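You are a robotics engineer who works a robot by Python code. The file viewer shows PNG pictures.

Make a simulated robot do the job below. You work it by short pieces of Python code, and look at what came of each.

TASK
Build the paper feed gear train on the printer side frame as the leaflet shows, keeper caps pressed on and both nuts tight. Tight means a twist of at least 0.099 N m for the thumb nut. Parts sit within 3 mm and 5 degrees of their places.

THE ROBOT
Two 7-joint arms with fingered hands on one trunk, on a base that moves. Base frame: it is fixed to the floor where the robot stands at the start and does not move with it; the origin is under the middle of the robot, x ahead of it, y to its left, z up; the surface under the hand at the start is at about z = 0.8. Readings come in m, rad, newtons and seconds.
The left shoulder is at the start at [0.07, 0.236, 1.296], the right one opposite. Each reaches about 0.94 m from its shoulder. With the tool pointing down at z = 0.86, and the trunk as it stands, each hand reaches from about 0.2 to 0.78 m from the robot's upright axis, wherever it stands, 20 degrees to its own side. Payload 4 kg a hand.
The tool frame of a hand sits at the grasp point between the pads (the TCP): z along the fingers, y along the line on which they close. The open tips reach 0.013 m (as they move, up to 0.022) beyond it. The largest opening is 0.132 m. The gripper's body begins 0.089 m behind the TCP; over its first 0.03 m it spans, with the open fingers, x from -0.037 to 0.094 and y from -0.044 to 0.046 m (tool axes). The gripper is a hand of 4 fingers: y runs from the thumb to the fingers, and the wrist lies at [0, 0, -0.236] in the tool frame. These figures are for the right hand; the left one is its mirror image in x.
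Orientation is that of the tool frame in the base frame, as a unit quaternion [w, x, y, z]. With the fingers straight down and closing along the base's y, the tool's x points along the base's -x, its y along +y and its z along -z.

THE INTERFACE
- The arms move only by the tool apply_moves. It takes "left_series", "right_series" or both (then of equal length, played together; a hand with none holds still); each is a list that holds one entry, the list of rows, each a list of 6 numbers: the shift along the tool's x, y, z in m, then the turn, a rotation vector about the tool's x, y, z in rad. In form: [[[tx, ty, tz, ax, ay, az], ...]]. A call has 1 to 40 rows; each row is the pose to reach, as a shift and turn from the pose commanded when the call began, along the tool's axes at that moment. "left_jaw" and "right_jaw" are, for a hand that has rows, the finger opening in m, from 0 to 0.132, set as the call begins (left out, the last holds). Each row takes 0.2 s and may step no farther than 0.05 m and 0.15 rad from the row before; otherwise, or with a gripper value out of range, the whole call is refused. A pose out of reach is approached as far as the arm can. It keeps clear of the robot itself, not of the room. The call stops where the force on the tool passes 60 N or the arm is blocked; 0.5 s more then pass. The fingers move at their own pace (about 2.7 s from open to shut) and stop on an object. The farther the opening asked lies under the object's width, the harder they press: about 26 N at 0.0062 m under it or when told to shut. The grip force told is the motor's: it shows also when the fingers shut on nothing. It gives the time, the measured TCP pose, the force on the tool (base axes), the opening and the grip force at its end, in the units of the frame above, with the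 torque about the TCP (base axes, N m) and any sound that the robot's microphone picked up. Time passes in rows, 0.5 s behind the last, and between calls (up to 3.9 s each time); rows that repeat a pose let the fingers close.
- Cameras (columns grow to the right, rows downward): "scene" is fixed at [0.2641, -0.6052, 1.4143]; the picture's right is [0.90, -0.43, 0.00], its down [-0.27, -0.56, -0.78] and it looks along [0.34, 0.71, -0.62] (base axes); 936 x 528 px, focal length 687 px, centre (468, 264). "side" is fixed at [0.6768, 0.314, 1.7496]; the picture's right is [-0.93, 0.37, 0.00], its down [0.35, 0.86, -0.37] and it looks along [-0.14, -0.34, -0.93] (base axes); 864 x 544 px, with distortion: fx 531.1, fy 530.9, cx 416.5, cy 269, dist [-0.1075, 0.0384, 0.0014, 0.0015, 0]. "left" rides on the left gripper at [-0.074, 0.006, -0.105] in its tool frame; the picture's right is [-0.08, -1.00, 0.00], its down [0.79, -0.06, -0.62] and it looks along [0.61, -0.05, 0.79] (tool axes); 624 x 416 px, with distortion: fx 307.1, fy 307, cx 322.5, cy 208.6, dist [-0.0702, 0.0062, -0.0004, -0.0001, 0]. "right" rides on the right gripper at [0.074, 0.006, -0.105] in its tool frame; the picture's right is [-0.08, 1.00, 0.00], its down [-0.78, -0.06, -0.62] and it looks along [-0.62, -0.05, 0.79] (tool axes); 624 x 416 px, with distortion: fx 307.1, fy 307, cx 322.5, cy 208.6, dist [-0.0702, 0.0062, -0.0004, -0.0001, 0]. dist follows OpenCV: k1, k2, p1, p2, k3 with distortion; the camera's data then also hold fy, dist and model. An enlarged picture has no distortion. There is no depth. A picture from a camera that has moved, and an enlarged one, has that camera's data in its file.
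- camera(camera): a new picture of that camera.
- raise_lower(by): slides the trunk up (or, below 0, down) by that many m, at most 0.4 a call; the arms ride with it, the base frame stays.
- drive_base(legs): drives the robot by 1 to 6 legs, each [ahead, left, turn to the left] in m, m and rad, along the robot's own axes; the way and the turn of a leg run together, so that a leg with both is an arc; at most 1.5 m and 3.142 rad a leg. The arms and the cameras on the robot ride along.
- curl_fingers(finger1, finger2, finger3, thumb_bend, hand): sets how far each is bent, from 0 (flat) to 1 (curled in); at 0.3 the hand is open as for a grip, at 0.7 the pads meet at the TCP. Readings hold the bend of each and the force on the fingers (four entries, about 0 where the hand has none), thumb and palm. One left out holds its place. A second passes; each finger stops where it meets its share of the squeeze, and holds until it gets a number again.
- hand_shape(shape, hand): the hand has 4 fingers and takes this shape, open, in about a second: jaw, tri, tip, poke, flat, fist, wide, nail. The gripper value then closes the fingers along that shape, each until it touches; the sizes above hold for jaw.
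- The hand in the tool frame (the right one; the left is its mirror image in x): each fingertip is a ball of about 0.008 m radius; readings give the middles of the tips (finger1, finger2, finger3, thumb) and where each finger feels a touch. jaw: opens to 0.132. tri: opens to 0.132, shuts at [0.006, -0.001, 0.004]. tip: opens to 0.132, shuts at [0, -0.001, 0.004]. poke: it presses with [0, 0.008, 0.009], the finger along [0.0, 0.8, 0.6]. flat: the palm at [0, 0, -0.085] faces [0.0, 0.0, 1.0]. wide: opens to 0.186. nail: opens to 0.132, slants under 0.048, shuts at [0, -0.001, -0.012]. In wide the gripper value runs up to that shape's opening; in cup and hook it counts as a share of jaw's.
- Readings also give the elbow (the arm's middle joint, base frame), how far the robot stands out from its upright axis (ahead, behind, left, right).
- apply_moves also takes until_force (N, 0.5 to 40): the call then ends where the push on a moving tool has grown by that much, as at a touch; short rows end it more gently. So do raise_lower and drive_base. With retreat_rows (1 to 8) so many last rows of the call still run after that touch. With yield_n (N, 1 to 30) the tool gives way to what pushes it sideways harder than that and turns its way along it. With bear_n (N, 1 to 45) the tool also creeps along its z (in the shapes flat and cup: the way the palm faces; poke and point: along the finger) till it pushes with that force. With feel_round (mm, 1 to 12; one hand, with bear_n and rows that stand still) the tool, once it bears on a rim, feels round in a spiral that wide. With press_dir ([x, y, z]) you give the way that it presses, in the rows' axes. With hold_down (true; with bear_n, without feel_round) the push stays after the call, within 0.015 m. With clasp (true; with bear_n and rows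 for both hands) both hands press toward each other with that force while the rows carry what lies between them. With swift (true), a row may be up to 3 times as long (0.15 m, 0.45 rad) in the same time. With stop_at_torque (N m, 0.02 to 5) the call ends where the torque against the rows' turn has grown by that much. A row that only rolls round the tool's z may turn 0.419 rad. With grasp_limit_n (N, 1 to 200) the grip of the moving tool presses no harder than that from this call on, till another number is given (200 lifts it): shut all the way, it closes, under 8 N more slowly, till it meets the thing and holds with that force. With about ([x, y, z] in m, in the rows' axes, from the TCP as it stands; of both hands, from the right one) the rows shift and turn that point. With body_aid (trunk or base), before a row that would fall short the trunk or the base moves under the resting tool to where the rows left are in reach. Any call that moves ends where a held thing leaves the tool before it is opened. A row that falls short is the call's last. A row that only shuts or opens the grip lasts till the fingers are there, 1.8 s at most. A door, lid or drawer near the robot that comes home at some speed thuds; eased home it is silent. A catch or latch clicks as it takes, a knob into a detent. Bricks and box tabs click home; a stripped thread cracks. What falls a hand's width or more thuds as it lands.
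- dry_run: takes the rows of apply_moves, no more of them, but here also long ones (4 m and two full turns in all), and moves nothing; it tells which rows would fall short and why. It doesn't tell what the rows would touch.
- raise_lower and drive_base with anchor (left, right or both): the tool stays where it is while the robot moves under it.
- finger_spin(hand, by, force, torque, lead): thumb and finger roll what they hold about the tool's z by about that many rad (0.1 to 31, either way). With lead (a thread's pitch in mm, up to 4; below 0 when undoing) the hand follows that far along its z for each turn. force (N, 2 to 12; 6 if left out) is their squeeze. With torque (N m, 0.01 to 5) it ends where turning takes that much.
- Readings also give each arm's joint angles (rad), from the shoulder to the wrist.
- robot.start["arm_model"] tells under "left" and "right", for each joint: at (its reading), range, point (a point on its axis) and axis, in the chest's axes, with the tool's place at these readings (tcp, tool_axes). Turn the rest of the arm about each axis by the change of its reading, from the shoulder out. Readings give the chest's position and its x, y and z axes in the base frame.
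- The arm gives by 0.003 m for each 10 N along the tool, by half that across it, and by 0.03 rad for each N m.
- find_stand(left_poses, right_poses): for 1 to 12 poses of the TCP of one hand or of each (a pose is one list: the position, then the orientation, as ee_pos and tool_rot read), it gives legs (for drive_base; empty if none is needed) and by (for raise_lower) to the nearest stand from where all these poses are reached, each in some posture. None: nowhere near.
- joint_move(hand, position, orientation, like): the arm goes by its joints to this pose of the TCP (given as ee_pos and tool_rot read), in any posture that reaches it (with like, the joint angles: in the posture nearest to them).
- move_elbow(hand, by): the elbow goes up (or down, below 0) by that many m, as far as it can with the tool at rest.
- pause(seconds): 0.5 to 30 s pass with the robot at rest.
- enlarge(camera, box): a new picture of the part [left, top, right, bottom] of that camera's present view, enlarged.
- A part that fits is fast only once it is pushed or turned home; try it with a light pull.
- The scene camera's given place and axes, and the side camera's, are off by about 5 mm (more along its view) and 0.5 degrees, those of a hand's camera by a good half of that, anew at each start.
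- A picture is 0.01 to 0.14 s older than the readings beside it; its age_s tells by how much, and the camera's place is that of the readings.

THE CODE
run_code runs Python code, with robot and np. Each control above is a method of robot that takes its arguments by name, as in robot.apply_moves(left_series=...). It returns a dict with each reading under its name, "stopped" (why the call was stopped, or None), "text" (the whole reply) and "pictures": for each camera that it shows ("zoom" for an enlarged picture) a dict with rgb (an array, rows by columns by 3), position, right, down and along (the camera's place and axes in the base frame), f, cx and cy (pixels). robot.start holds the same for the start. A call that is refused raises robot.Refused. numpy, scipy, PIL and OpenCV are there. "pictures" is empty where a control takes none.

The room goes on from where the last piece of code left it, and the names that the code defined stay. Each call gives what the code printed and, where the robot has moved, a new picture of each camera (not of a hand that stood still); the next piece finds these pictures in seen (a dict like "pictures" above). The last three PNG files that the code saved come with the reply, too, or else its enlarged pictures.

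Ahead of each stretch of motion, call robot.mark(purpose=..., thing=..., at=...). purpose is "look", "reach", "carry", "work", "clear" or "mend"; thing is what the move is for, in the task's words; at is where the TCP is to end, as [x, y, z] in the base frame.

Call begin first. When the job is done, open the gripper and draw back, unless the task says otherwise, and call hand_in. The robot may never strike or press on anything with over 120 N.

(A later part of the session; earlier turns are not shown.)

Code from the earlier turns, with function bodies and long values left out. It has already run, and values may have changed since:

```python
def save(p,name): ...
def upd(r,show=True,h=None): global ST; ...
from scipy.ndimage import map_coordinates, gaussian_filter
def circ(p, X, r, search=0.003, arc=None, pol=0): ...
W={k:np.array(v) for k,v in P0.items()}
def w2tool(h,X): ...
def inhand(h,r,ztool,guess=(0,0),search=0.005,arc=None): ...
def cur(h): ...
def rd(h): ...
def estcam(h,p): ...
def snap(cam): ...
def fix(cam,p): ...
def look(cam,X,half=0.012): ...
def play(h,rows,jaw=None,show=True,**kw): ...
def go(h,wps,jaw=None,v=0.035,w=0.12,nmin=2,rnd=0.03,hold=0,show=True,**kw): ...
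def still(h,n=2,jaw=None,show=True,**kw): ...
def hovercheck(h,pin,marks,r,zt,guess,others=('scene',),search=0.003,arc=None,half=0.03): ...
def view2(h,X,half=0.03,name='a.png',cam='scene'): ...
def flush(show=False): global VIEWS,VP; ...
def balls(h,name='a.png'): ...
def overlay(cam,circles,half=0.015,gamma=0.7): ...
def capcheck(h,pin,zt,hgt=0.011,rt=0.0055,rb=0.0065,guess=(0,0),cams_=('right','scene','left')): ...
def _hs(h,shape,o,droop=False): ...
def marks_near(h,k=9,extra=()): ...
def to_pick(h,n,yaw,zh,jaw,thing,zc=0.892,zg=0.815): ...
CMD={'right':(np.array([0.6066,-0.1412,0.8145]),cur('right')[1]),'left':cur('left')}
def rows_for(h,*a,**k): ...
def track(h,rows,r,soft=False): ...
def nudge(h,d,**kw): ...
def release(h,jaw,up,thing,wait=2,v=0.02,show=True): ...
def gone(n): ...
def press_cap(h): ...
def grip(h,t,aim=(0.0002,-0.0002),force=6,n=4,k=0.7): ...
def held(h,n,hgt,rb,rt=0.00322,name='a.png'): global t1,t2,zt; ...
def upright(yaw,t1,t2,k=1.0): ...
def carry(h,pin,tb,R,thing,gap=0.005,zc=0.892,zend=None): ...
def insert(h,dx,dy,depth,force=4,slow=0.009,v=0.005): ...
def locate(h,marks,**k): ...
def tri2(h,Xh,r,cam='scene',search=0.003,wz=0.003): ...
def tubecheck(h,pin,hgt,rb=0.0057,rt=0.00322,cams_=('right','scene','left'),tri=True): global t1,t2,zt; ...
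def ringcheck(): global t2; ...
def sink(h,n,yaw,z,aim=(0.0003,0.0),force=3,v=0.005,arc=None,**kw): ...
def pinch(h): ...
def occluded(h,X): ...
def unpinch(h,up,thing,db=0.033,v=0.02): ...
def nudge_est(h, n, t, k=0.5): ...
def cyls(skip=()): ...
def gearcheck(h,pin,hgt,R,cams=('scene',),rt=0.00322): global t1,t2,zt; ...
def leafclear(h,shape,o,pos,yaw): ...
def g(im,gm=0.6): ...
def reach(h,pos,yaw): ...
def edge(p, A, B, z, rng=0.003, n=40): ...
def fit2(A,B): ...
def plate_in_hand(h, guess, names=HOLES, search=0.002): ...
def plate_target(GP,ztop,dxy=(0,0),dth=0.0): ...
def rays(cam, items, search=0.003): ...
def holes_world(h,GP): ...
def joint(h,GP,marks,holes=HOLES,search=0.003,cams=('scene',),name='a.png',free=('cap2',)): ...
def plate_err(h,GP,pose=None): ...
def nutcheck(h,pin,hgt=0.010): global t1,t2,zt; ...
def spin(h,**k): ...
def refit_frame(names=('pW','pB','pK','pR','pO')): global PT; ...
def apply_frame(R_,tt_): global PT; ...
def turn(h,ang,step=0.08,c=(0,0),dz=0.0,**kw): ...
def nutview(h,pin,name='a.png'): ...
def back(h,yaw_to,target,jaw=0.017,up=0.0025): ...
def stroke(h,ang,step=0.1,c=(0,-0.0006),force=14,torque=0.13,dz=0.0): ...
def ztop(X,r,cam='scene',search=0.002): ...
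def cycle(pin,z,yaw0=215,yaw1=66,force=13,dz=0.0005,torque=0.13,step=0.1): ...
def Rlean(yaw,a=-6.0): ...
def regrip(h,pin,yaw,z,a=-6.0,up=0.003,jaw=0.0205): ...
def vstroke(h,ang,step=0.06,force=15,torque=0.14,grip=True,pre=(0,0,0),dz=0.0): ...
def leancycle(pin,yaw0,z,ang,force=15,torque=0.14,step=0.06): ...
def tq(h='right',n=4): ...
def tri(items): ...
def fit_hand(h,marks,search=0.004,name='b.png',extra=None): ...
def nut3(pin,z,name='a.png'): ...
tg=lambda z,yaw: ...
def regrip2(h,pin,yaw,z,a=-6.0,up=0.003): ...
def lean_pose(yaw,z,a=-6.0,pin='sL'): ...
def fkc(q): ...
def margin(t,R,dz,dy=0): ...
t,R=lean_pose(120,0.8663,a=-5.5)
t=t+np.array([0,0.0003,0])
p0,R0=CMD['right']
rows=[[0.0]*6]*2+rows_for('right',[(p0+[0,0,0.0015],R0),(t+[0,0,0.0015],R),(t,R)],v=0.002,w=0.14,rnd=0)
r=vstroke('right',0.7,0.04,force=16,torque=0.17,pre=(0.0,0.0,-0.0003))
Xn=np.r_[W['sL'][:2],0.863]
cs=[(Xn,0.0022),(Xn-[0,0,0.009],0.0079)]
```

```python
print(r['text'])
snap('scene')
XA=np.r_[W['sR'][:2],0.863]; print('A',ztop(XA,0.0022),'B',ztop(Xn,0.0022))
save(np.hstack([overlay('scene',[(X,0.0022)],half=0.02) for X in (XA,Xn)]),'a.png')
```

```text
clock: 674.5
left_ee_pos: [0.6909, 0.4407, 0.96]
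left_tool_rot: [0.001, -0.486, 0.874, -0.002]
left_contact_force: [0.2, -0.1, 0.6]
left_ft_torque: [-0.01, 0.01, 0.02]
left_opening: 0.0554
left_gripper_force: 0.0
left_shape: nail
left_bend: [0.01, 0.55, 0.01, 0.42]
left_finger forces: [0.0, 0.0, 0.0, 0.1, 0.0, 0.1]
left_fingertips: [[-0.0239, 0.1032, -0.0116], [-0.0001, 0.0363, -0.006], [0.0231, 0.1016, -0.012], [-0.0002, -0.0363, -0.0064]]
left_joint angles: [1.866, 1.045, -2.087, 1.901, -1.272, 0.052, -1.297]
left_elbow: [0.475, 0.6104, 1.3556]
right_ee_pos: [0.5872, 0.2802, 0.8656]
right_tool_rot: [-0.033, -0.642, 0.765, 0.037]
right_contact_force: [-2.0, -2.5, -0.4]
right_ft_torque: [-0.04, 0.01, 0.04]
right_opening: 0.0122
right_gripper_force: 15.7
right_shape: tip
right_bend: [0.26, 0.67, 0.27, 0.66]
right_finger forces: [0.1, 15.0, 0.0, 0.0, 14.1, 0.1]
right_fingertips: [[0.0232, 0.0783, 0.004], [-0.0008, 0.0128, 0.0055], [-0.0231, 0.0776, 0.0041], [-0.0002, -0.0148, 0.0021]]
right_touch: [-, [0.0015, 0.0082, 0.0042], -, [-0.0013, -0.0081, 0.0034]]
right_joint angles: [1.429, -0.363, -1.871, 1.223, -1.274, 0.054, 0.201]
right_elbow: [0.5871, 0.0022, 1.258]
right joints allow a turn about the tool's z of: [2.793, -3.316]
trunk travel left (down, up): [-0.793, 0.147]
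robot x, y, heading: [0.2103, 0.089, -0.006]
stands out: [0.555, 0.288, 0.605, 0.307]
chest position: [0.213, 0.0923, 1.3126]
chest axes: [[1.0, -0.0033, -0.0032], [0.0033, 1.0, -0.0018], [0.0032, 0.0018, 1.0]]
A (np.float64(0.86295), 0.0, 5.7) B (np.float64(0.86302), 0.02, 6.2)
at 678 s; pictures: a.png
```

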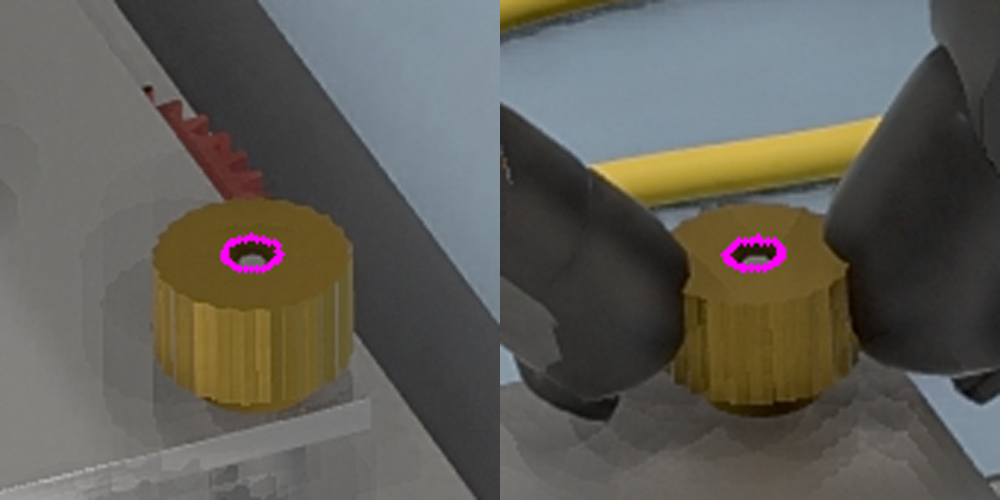

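```python
def tight_cycle(ang=0.75,z=0.8666,yaw=120,force=16,torque=0.17,n=5):
    t,R=lean_pose(yaw,z,a=-5.5); t=t+np.array([0.0003,0.0003,0]); p0,R0=CMD['right']
    rows=[[0.0]*6]*2+rows_for('right',[(p0+[0,0,0.0012],R0),(t+[0,0,0.0012],R),(t,R)],v=0.002,w=0.14,rnd=0)
    r=play('right',rows,jaw=0.0205)
    t1=nut3('sL',0.863,'b.png')
    pre=np.array([t1[0],t1[1]+0.0007,0.0]); pre=np.clip(pre,-0.0015,0.0015)
    r=vstroke('right',ang,0.05,force=force,torque=torque,pre=pre)
    print(r['stopped']); T=tq(n=n)
    snap('scene'); snap('left'); print(ztop(Xn,0.0022))
    save(np.hstack([overlay(c,cs,half=0.022) for c in ('scene','left')]),'a.png')
    return T
T=tight_cycle()
```

```text
right est [0.5863 0.2807 0.8666] rd [0.5869 0.2791 0.8649] yaw 120.2 F [-0.1, 0.0, -0.7] T [0.0, -0.02, -0.01] open 0.021 ff [0.0, 0.0, 0.0, 0.0, 0.0, 0.0] t 680.8
fit [0.5867 0.2803 0.8663] seen-aim [ 0.34 -0.37 -0.33] rot [5.9 4.7 0.2] res {'pW': 0.05, 'cap3': 0.04, 'cap1': 0.05, 'qW': 0.03, 'pK': 0.03}
nut in tool [-0.0004 -0.0001  0.0033] 8.9 scene z (np.float64(0.86311), 0.04, 6.1) left z (np.float64(0.86357), 0.33, 5.3)
right est [0.5856 0.281  0.8667] rd [0.5879 0.2835 0.8657] yaw 77.2 F [3.0, 4.7, 0.6] T [0.04, 0.01, 0.08] open 0.0109 ff [0.1, 12.0, 0.0, 0.0, 15.6, 0.0] t 686.3
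  tips [-0.0005, 0.0123, 0.0052] [-0.0007, -0.0147, 0.0033] touch [None, [0.0022, 0.007, 0.0038], None, [0.0025, -0.0083, 0.0035]]
None
torque z [0.05 0.05 0.03 0.08 0.08] mean [ 0.018 -0.01   0.058] F [2.3, 5.05, 0.1] ff [0.0, 12.2, 0.0, 0.0, 15.5, 0.1] touch [None, [0.0024, 0.0067, 0.0045], None, [0.003, -0.009, 0.0046]]
(np.float64(0.86302), 0.02, 6.2)
at 689 s; pictures: scene, side, b.png, a.png
```

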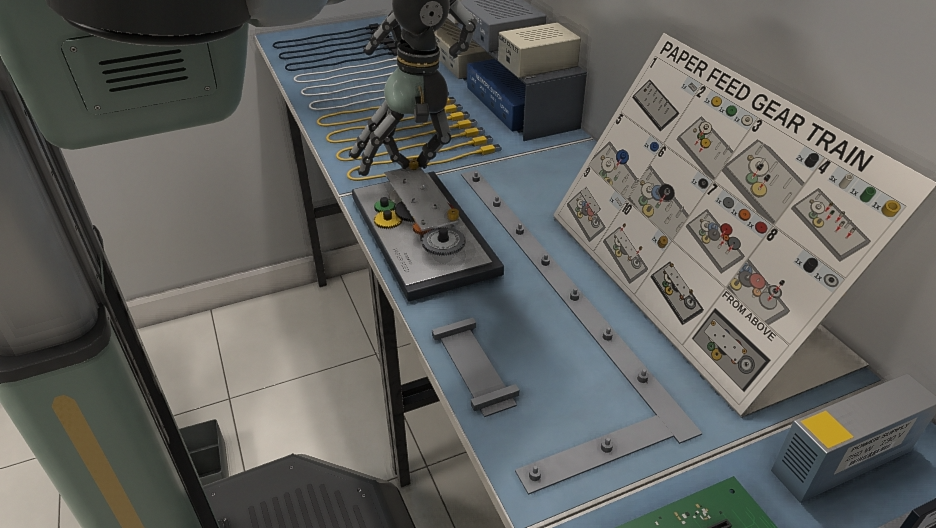

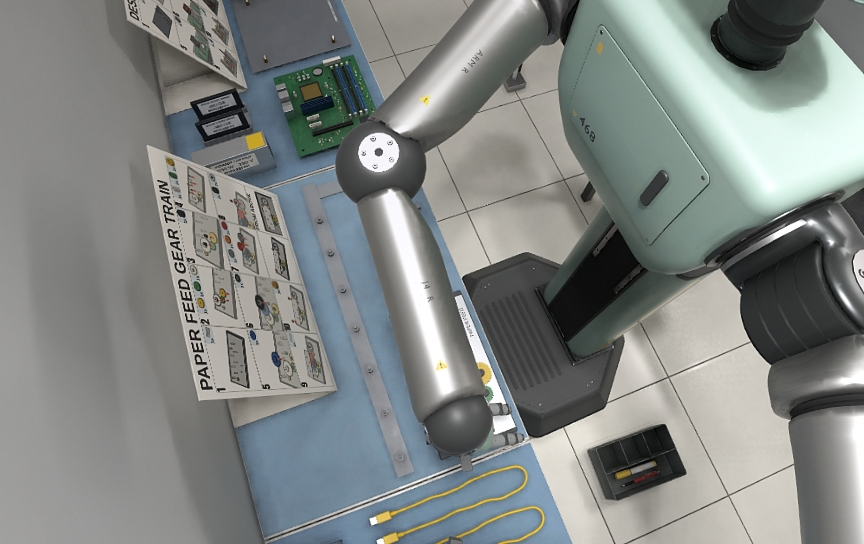

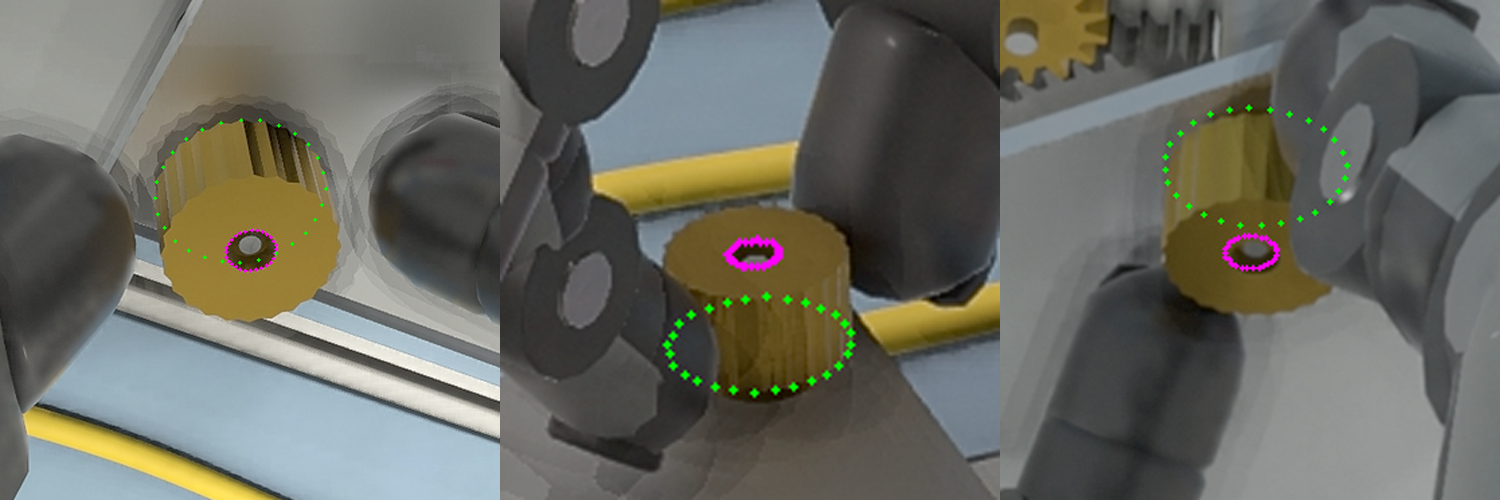

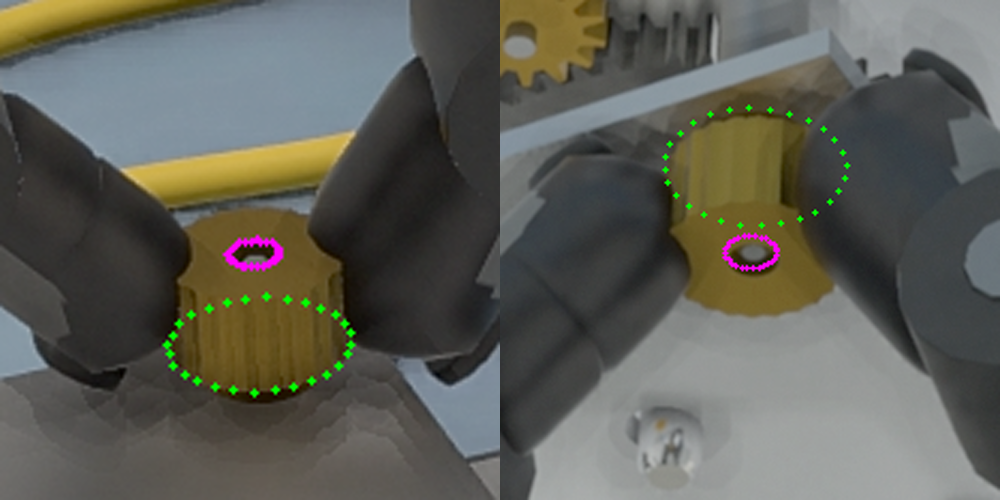

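```python
T0=tq(n=6)
r=vstroke('right',0.25,0.04,torque=0.15,grip=False,pre=(0.0008,0.0,0.0))
print(r['stopped']); T=tq(n=8)
snap('scene'); snap('left'); print(ztop(Xn,0.0022))
save(np.hstack([overlay(c,cs,half=0.022) for c in ('scene','left')]),'a.png')
```

```text
torque z [0.07 0.07 0.12 0.05 0.06 0.05] mean [ 0.013 -0.012  0.07 ] F [2.15, 5.21, -0.28] ff [0.0, 12.0, 0.1, 0.0, 15.6, 0.0] touch [None, [0.0015, 0.0074, 0.0037], None, [0.0031, -0.0085, 0.003]]
right est [0.5854 0.2803 0.8667] rd [0.5868 0.2814 0.8654] yaw 62.7 F [5.0, 5.8, -0.4] T [0.02, 0.0, 0.11] open 0.011 ff [0.0, 14.1, 0.1, 0.0, 16.4, 0.0] t 693.8
  tips [-0.0005, 0.0123, 0.0052] [-0.0007, -0.0147, 0.0033] touch [None, [0.0003, 0.0068, 0.0039], None, [0.0003, -0.0075, 0.0035]]
None
torque z [0.05 0.02 0.04 0.04 0.04 0.03 0.08 0.07] mean [ 0.011 -0.015  0.046] F [4.66, 5.45, 0.22] ff [0.0, 14.2, 0.0, 0.0, 16.4, 0.1] touch [None, [0.0013, 0.0074, 0.004], None, [0.0001, -0.0083, 0.0044]]
(np.float64(0.86298), 0.01, 5.9)
at 698 s; pictures: scene, right, side, a.png
```

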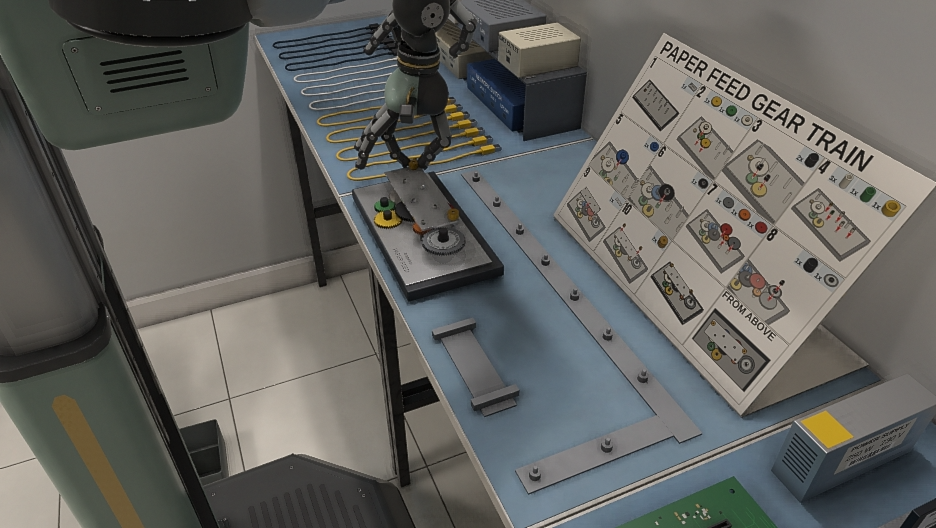

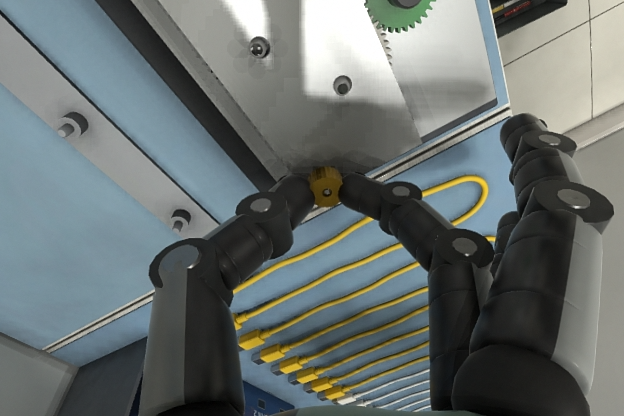

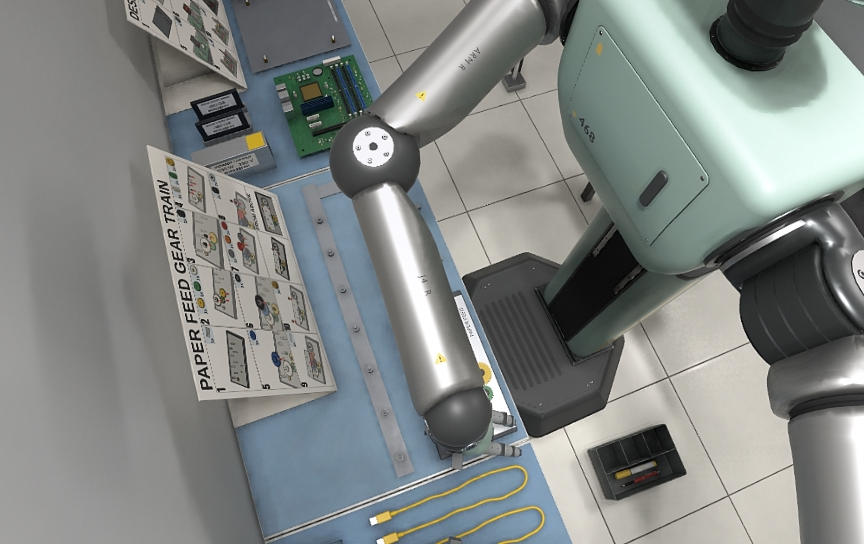

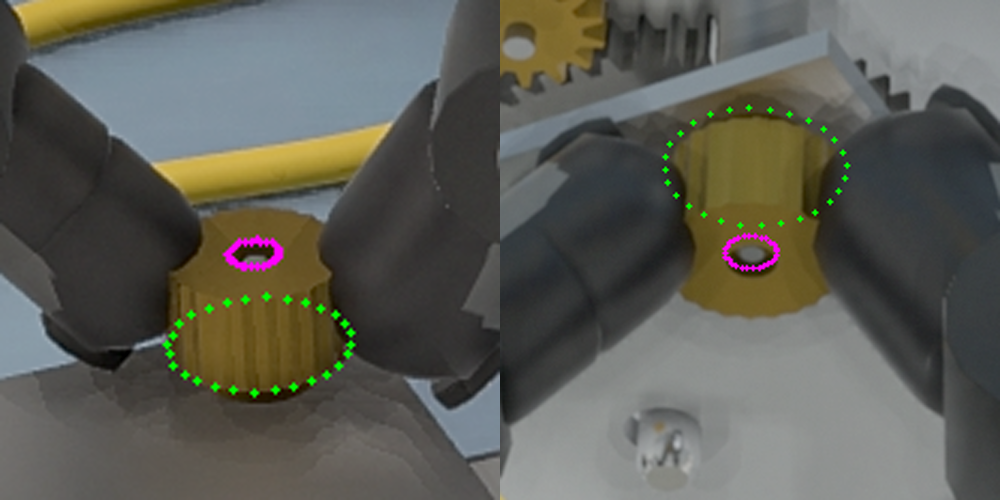

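```python
def polar(cam='left',X=None,z=0.863):
    X=np.r_[W['sL'][:2],z] if X is None else X
    snap(cam); p=look(cam,X,0.012); c,s=circ(p,X,0.0022,0.002)
    th=np.radians(np.arange(0,360,0.5)); rr=np.arange(0.0055,0.0100,0.00005)
    P=c[None,None,:]+np.stack([np.outer(rr,np.cos(th)),np.outer(rr,np.sin(th)),np.zeros((len(rr),len(th)))],-1)
    d=P-np.array(p['position']); zc=d@np.array(p['along']); u=p['cx']+p['f']*(d@np.array(p['right']))/zc; v=p['cy']+p['f']*(d@np.array(p['down']))/zc
    im=np.stack([map_coordinates(p['rgb'][...,k].astype(float),[v,u],order=1) for k in range(3)],-1)
    return im
import cv2
PL=[polar()]
r=play('right',[[0.0]*6],jaw=0.0205); print(r.get('right_touch'))
PL.append(polar()); snap('scene'); print(ztop(Xn,0.0022))
save(cv2.resize(np.vstack(PL).clip(0,255).astype(np.uint8),None,fx=2,fy=2),'p.png')
t1=nut3('sL',0.863)
```

```text
right est [0.5854 0.2803 0.8667] rd [0.5865 0.2811 0.8654] yaw 62.6 F [-0.8, -0.9, -0.2] T [-0.01, -0.02, -0.01] open 0.0201 ff [0.0, 0.1, 0.1, 0.0, 0.0, 0.0] t 699.8
None
(np.float64(0.86308), 0.01, 6.3)
fit [0.5873 0.2825 0.8666] seen-aim [ 1.89  2.24 -0.08] rot [-6.6  3.1  0.4] res {'pW': 0.02, 'qW': 0.06, 'qR': 0.07}
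nut in tool [ 0.002  -0.0003  0.0036] 8.3 scene z (np.float64(0.86308), 0.01, 6.3) left z (np.float64(0.86363), 0.14, 6.2)
at 700 s; pictures: scene, right, side, p.png, a.png
```

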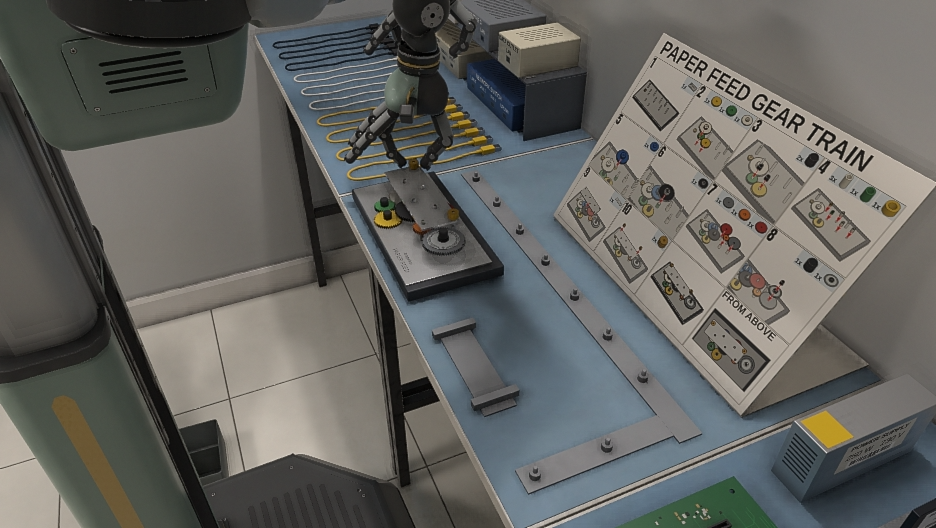

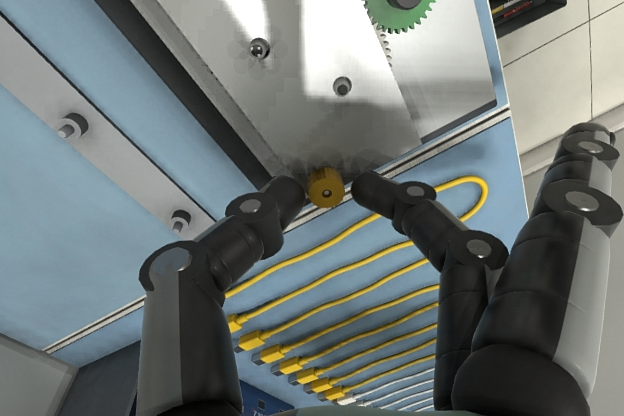

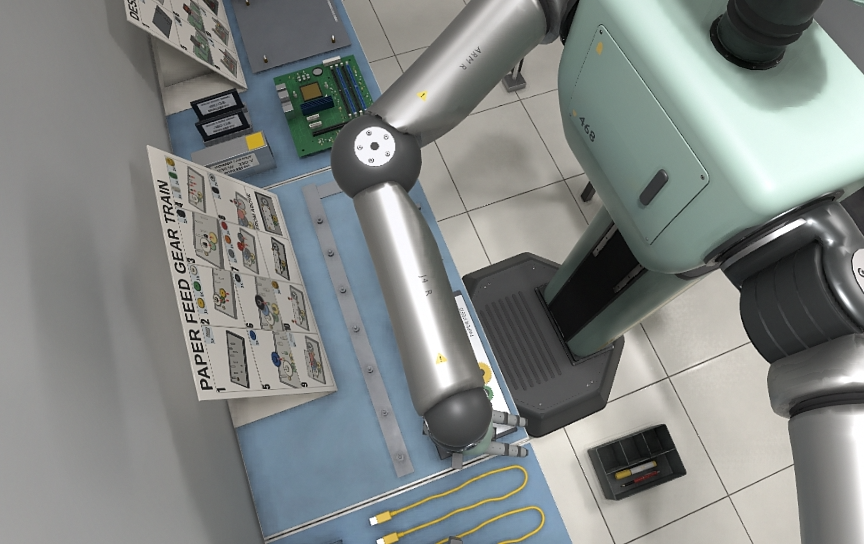

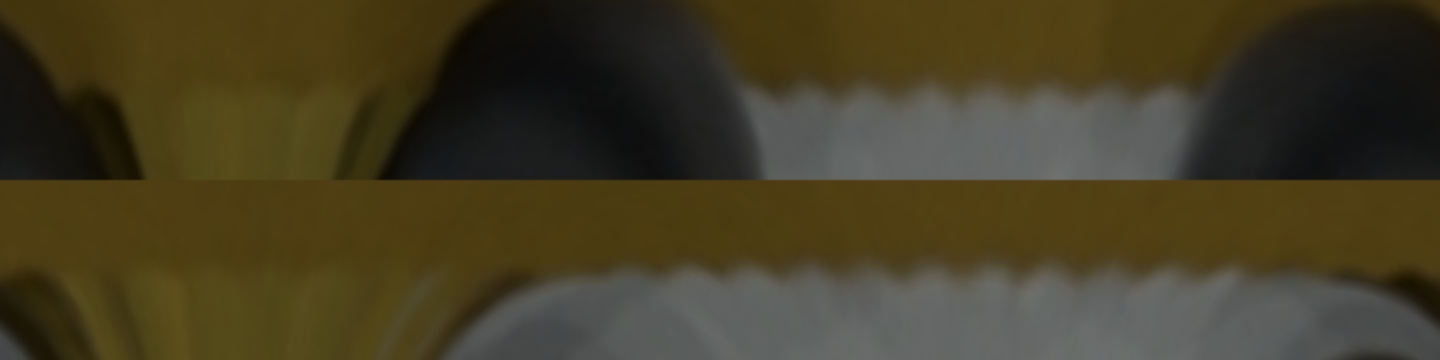

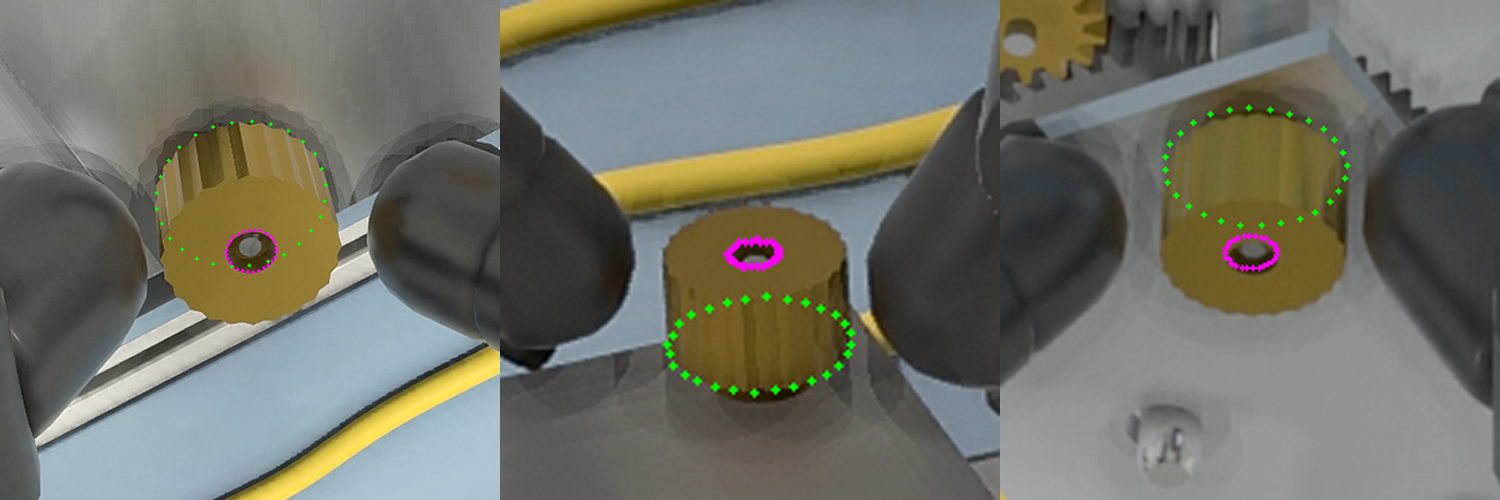

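```python
Rr=rd('right')[1]; ps=np.r_[W['sL'][:2],0.863]-Rr@t1; print('seen from nut',ps,'cmd',CMD['right'][0])
CMD['right']=(ps.copy(),CMD['right'][1])
t,R=lean_pose(105,0.8663,a=-5.5); p0,R0=CMD['right']
rows=rows_for('right',[(t+[0,0,0.0008],R),(t,R)],v=0.002,w=0.14,rnd=0)
r=play('right',rows); print(r['right_joint angles'])
t1=nut3('sL',0.863)
def phase(im,a0=205,a1=285):
    y=(im[...,0]-im[...,2]); prof=y[30:70].mean(0); th=np.arange(0,360,0.5); m=(th>=a0)&(th<a1)
    out=[]
    pr=prof[m]-np.polyval(np.polyfit(th[m],prof[m],2),th[m])
    c=(pr*np.exp(-1j*np.radians(th[m])*24)).mean()
    return round((-np.degrees(np.angle(c))/24)%15,2),round(abs(c),2)
PL.append(polar()); print([phase(x) for x in PL])
```

```text
seen from nut [0.5873 0.2823 0.8666] cmd [0.5854 0.2803 0.8667]
right est [0.586  0.2805 0.8663] rd [0.5855 0.2778 0.8653] yaw 105.0 F [0.6, 0.4, 0.2] T [0.01, 0.02, 0.0] open 0.0191 ff [0.0, 0.0, 0.1, 0.0, 0.0, 0.1] t 701.6
[1.473, -0.405, -1.92, 1.206, -1.269, 0.122, -0.208]
fit [0.5854 0.2785 0.8695] seen-aim [-0.57 -1.94  3.25] rot [ 4.7 -9.1  6.6] res {'pW': 0.53, 'cap3': 0.08, 'cap1': 0.36, 'qW': 0.18}
nut in tool [-0.0026 -0.0016  0.0064] 3.6 scene z (np.float64(0.86302), 0.02, 6.4) left z (np.float64(0.86346), 0.12, 6.6)
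[(np.float64(14.46), np.float64(1.57)), (np.float64(0.18), np.float64(1.48)), (np.float64(0.11), np.float64(1.32))]
at 702 s; pictures: scene, right, side, a.png
```

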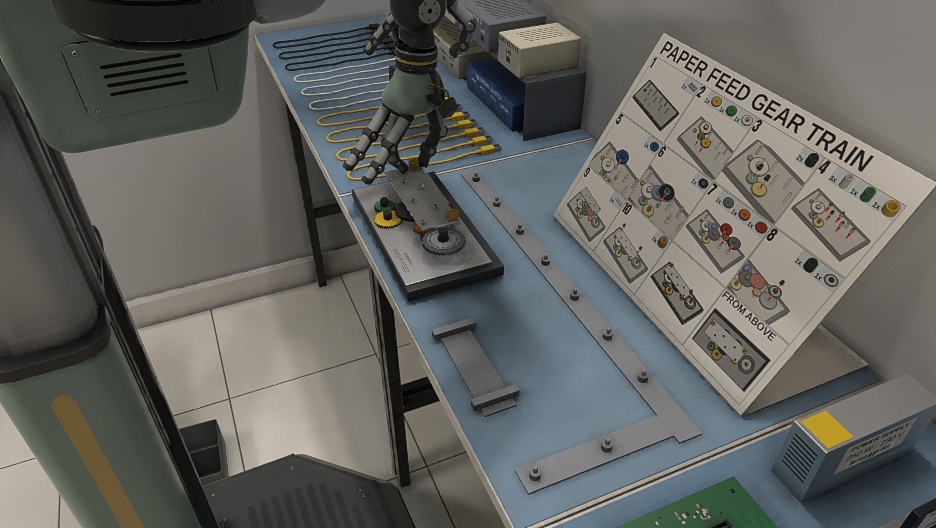

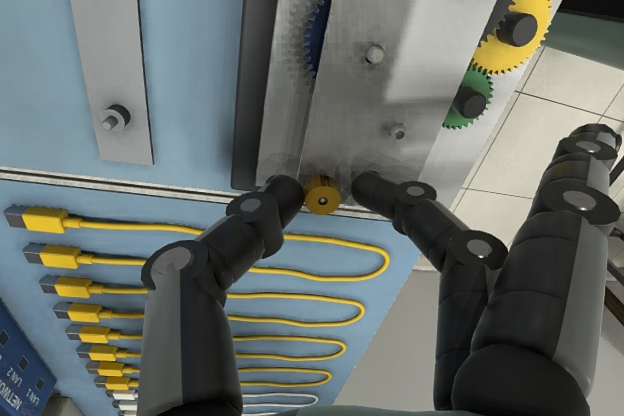

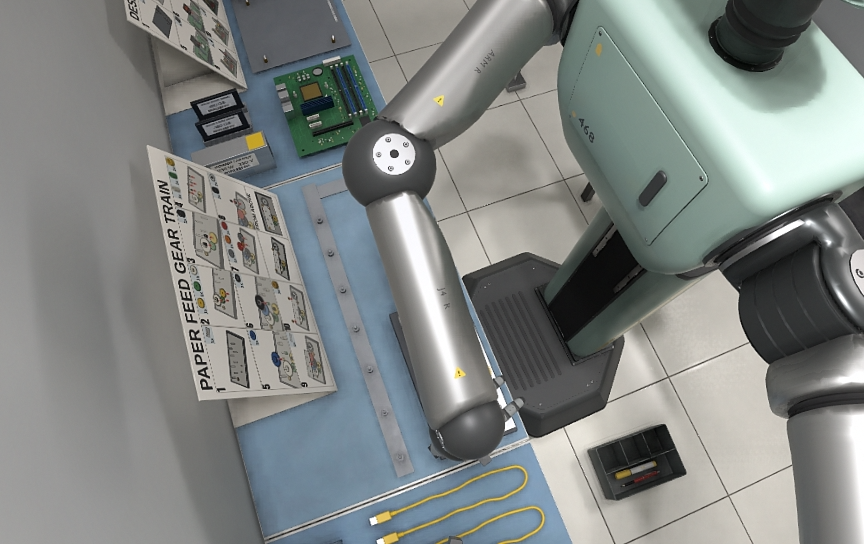

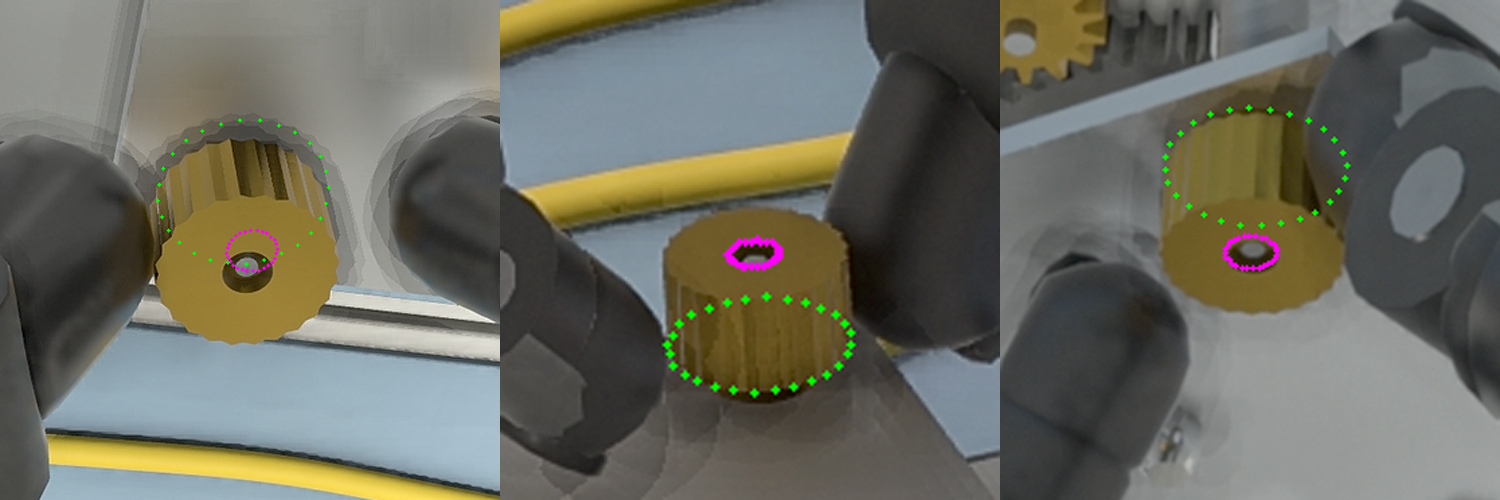

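```python
def nutin(z=0.8631):
    best=None
    for x0 in (0,-0.002,0.002):
        t,s,_=inhand('right',0.0022,0.003,(x0,-0.001),0.003)
        if best is None or s>best[1]: best=(t,s)
    return best
print(nutin())
fit_hand('right',[m for m in ['pW','cap3','cap1','qW','pK'] if not occluded('right',W[m])],0.004,name=None)
print(w2tool('right',Xn))
```

```text
(array([-0.0015, -0.0023,  0.003 ]), 9.37031364440918)
fit [0.5848 0.2786 0.8661] seen-aim [-1.22 -1.84 -0.21] rot [-2.7  6.2 -0.9] res {'pW': 0.05, 'cap3': 0.04, 'cap1': 0.05, 'qW': 0.02}
[-0.0015 -0.0023  0.0029]
at 702 s; pictures: 3837_zoom.png, 3838_zoom.png, 3839_zoom.png
```

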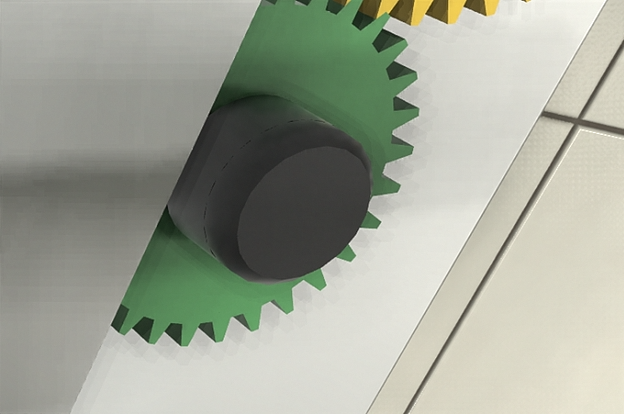

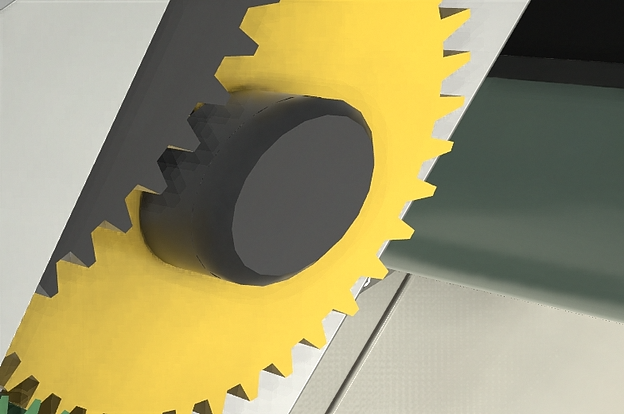

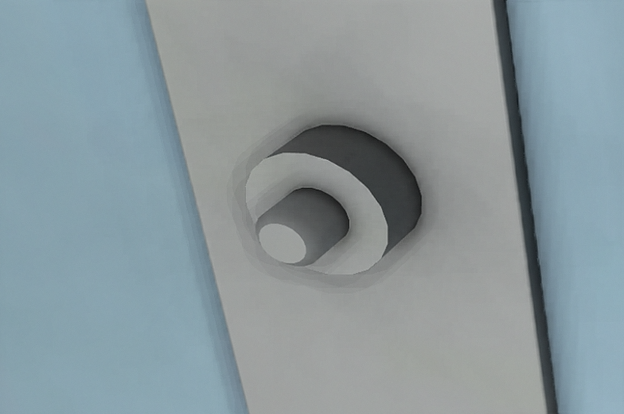

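```python
r=play('right',[[-0.0015,-0.0016,0,0,0,0]])
tt,s=nutin(); print(tt,s)
if abs(tt[0])<0.0008 and abs(tt[1]+0.0007)<0.001:
    r=play('right',[[0.0]*6]*3,jaw=0.0,grasp_limit_n=16); print(r.get('right_touch'))
    T=tq(n=4); PL.append(polar()); print(phase(PL[-1])); print(nutin())
save(np.hstack([overlay(c,cs,half=0.022) for c in ('scene','left')]),'a.png')
```

```text
right est [0.5872 0.2823 0.8661] rd [0.5853 0.2805 0.8654] yaw 104.9 F [-0.3, 0.0, -0.9] T [-0.03, 0.0, 0.01] open 0.0191 ff [0.0, 0.0, 0.0, 0.0, 0.0, 0.0] t 702.3
[ 0.0003 -0.0007  0.003 ] 9.330124855041504
right est [0.5872 0.2823 0.8661] rd [0.5857 0.2806 0.8653] yaw 104.7 F [1.6, 1.3, -0.1] T [0.03, 0.01, -0.02] open 0.0105 ff [0.1, 13.9, 0.0, 0.0, 16.0, 0.0] t 704.0
[None, [0.0014, 0.0072, 0.0032], None, [-0.0014, -0.0083, 0.0045]]
torque z [-0.08 -0.05 -0.05 -0.04] mean [-0.018 -0.018 -0.055] F [1.67, 0.42, 0.39] ff [0.0, 13.9, 0.0, 0.1, 16.2, 0.1] touch [None, [0.0009, 0.007, 0.0033], None, [-0.0004, -0.0082, 0.0036]]
(np.float64(0.53), np.float64(0.82))
(array([ 0.0003, -0.0002,  0.003 ]), 9.997824668884277)
at 706 s; pictures: scene, right, side, a.png
```

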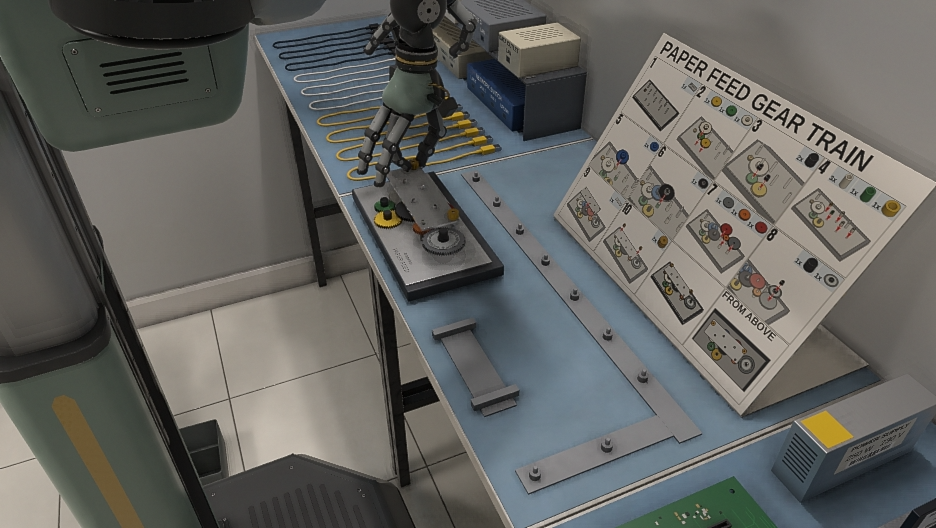

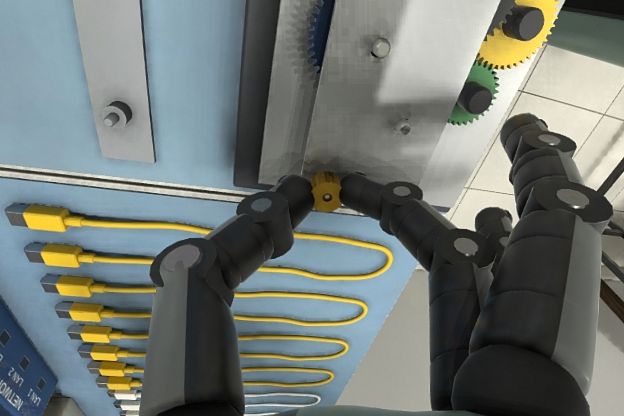

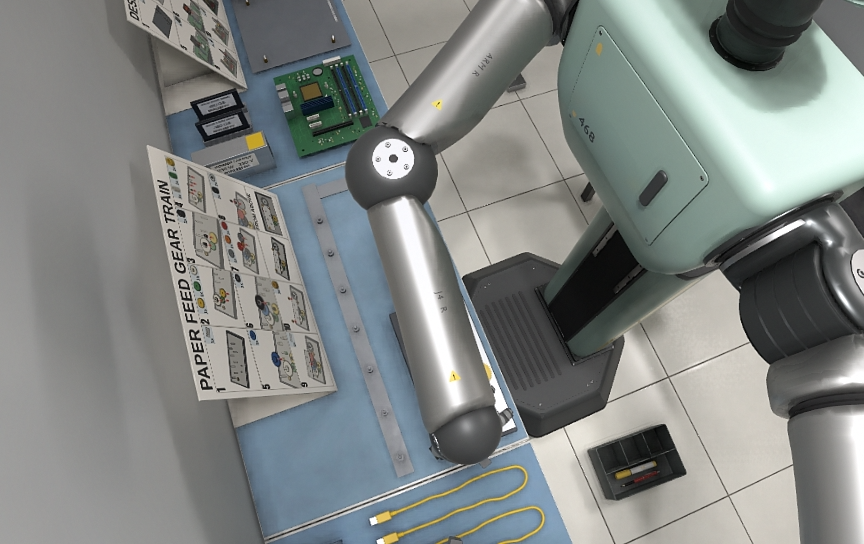

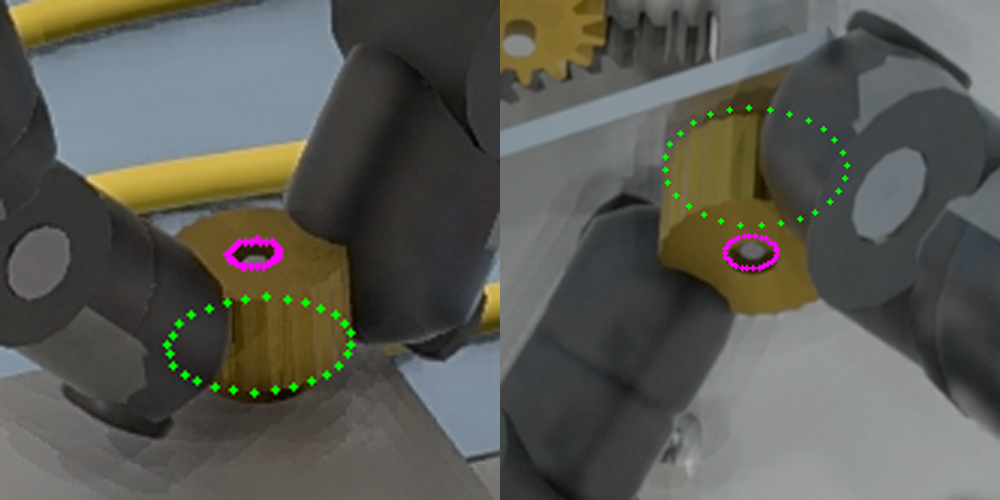

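```python
def tqq(n=4):
    T=[];F=[]
    for _ in range(n):
        r=robot.pause(seconds=0.5); upd(r,False); T.append(r['right_ft_torque'][2]); F.append(r['right_mean force'])
    return np.round(T,2),round(float(np.mean(T)),3),np.mean(F,0).round(1),r['right_finger forces'],r.get('right_touch')
print('start',phase(PL[-1],255,320),phase(PL[-2],255,320))
for i in range(3):
    r=turn('right',0.1,0.035,c=(0.0002,-0.0005),stop_at_torque=0.2)
    PL.append(polar()); res=tqq(); print('phase',phase(PL[-1],255,320),res)
    if r['stopped'] or res[1]>0.125: break
save(cv2.resize(np.vstack(PL[-4:]).clip(0,255).astype(np.uint8),None,fx=2,fy=2),'p.png')
```

```text
start (np.float64(1.34), np.float64(1.21)) (np.float64(14.73), np.float64(1.1))
right est [0.5872 0.2824 0.8661] rd [0.5856 0.2806 0.8651] yaw 99.2 F [1.8, 1.1, 0.5] T [0.03, -0.02, 0.04] open 0.0105 ff [0.0, 14.2, 0.0, 0.1, 16.3, 0.0] t 707.0
  tips [0.0007, 0.0121, 0.0053] [-0.0001, -0.015, 0.0024] touch [None, [0.0001, 0.0069, 0.0037], None, [0.0004, -0.0084, 0.0036]]
phase (np.float64(1.13), np.float64(1.51)) (array([0.  , 0.04, 0.04, 0.  ]), 0.02, array([0.4, 1.2, 0.1]), [0.0, 15.3, 0.0, 0.0, 16.0, 0.0], [None, [-0.0002, 0.0063, 0.0042], None, [0.0, -0.0083, 0.0039]])
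right est [0.5872 0.2824 0.8661] rd [0.5856 0.2804 0.8652] yaw 93.7 F [0.9, 2.2, -0.4] T [0.02, -0.03, 0.09] open 0.0103 ff [0.0, 15.1, 0.0, 0.1, 16.5, 0.0] t 709.9
  tips [0.0007, 0.0121, 0.0053] [0.0003, -0.0149, 0.0031] touch [None, [0.0003, 0.0076, 0.0037], None, [0.0004, -0.0086, 0.0043]]
phase (np.float64(14.01), np.float64(0.93)) (array([0.06, 0.08, 0.08, 0.09]), 0.078, array([ 1.6,  1.4, -0.1]), [0.1, 14.8, 0.1, 0.0, 17.0, 0.1], [None, [-0.0004, 0.0075, 0.0038], None, [0.0001, -0.0078, 0.0039]])
right est [0.5872 0.2825 0.8661] rd [0.5853 0.2808 0.8656] yaw 88.1 F [4.2, 1.8, 0.4] T [0.02, -0.04, 0.1] open 0.0099 ff [0.0, 14.7, 0.0, 0.1, 18.1, 0.1] t 712.9
  tips [0.0007, 0.0121, 0.0053] [0.0, -0.0158, 0.0035] touch [None, [-0.0013, 0.0064, 0.0037], None, [0.0012, -0.0087, 0.0032]]
phase (np.float64(13.35), np.float64(1.09)) (array([0.16, 0.14, 0.15, 0.16]), 0.153, array([3.5, 1.1, 0.1]), [0.1, 14.5, 0.1, 0.1, 18.1, 0.1], [None, [-0.0007, 0.0068, 0.0043], None, [0.0007, -0.0086, 0.0038]])
at 715 s; pictures: scene, right, side, p.png
```

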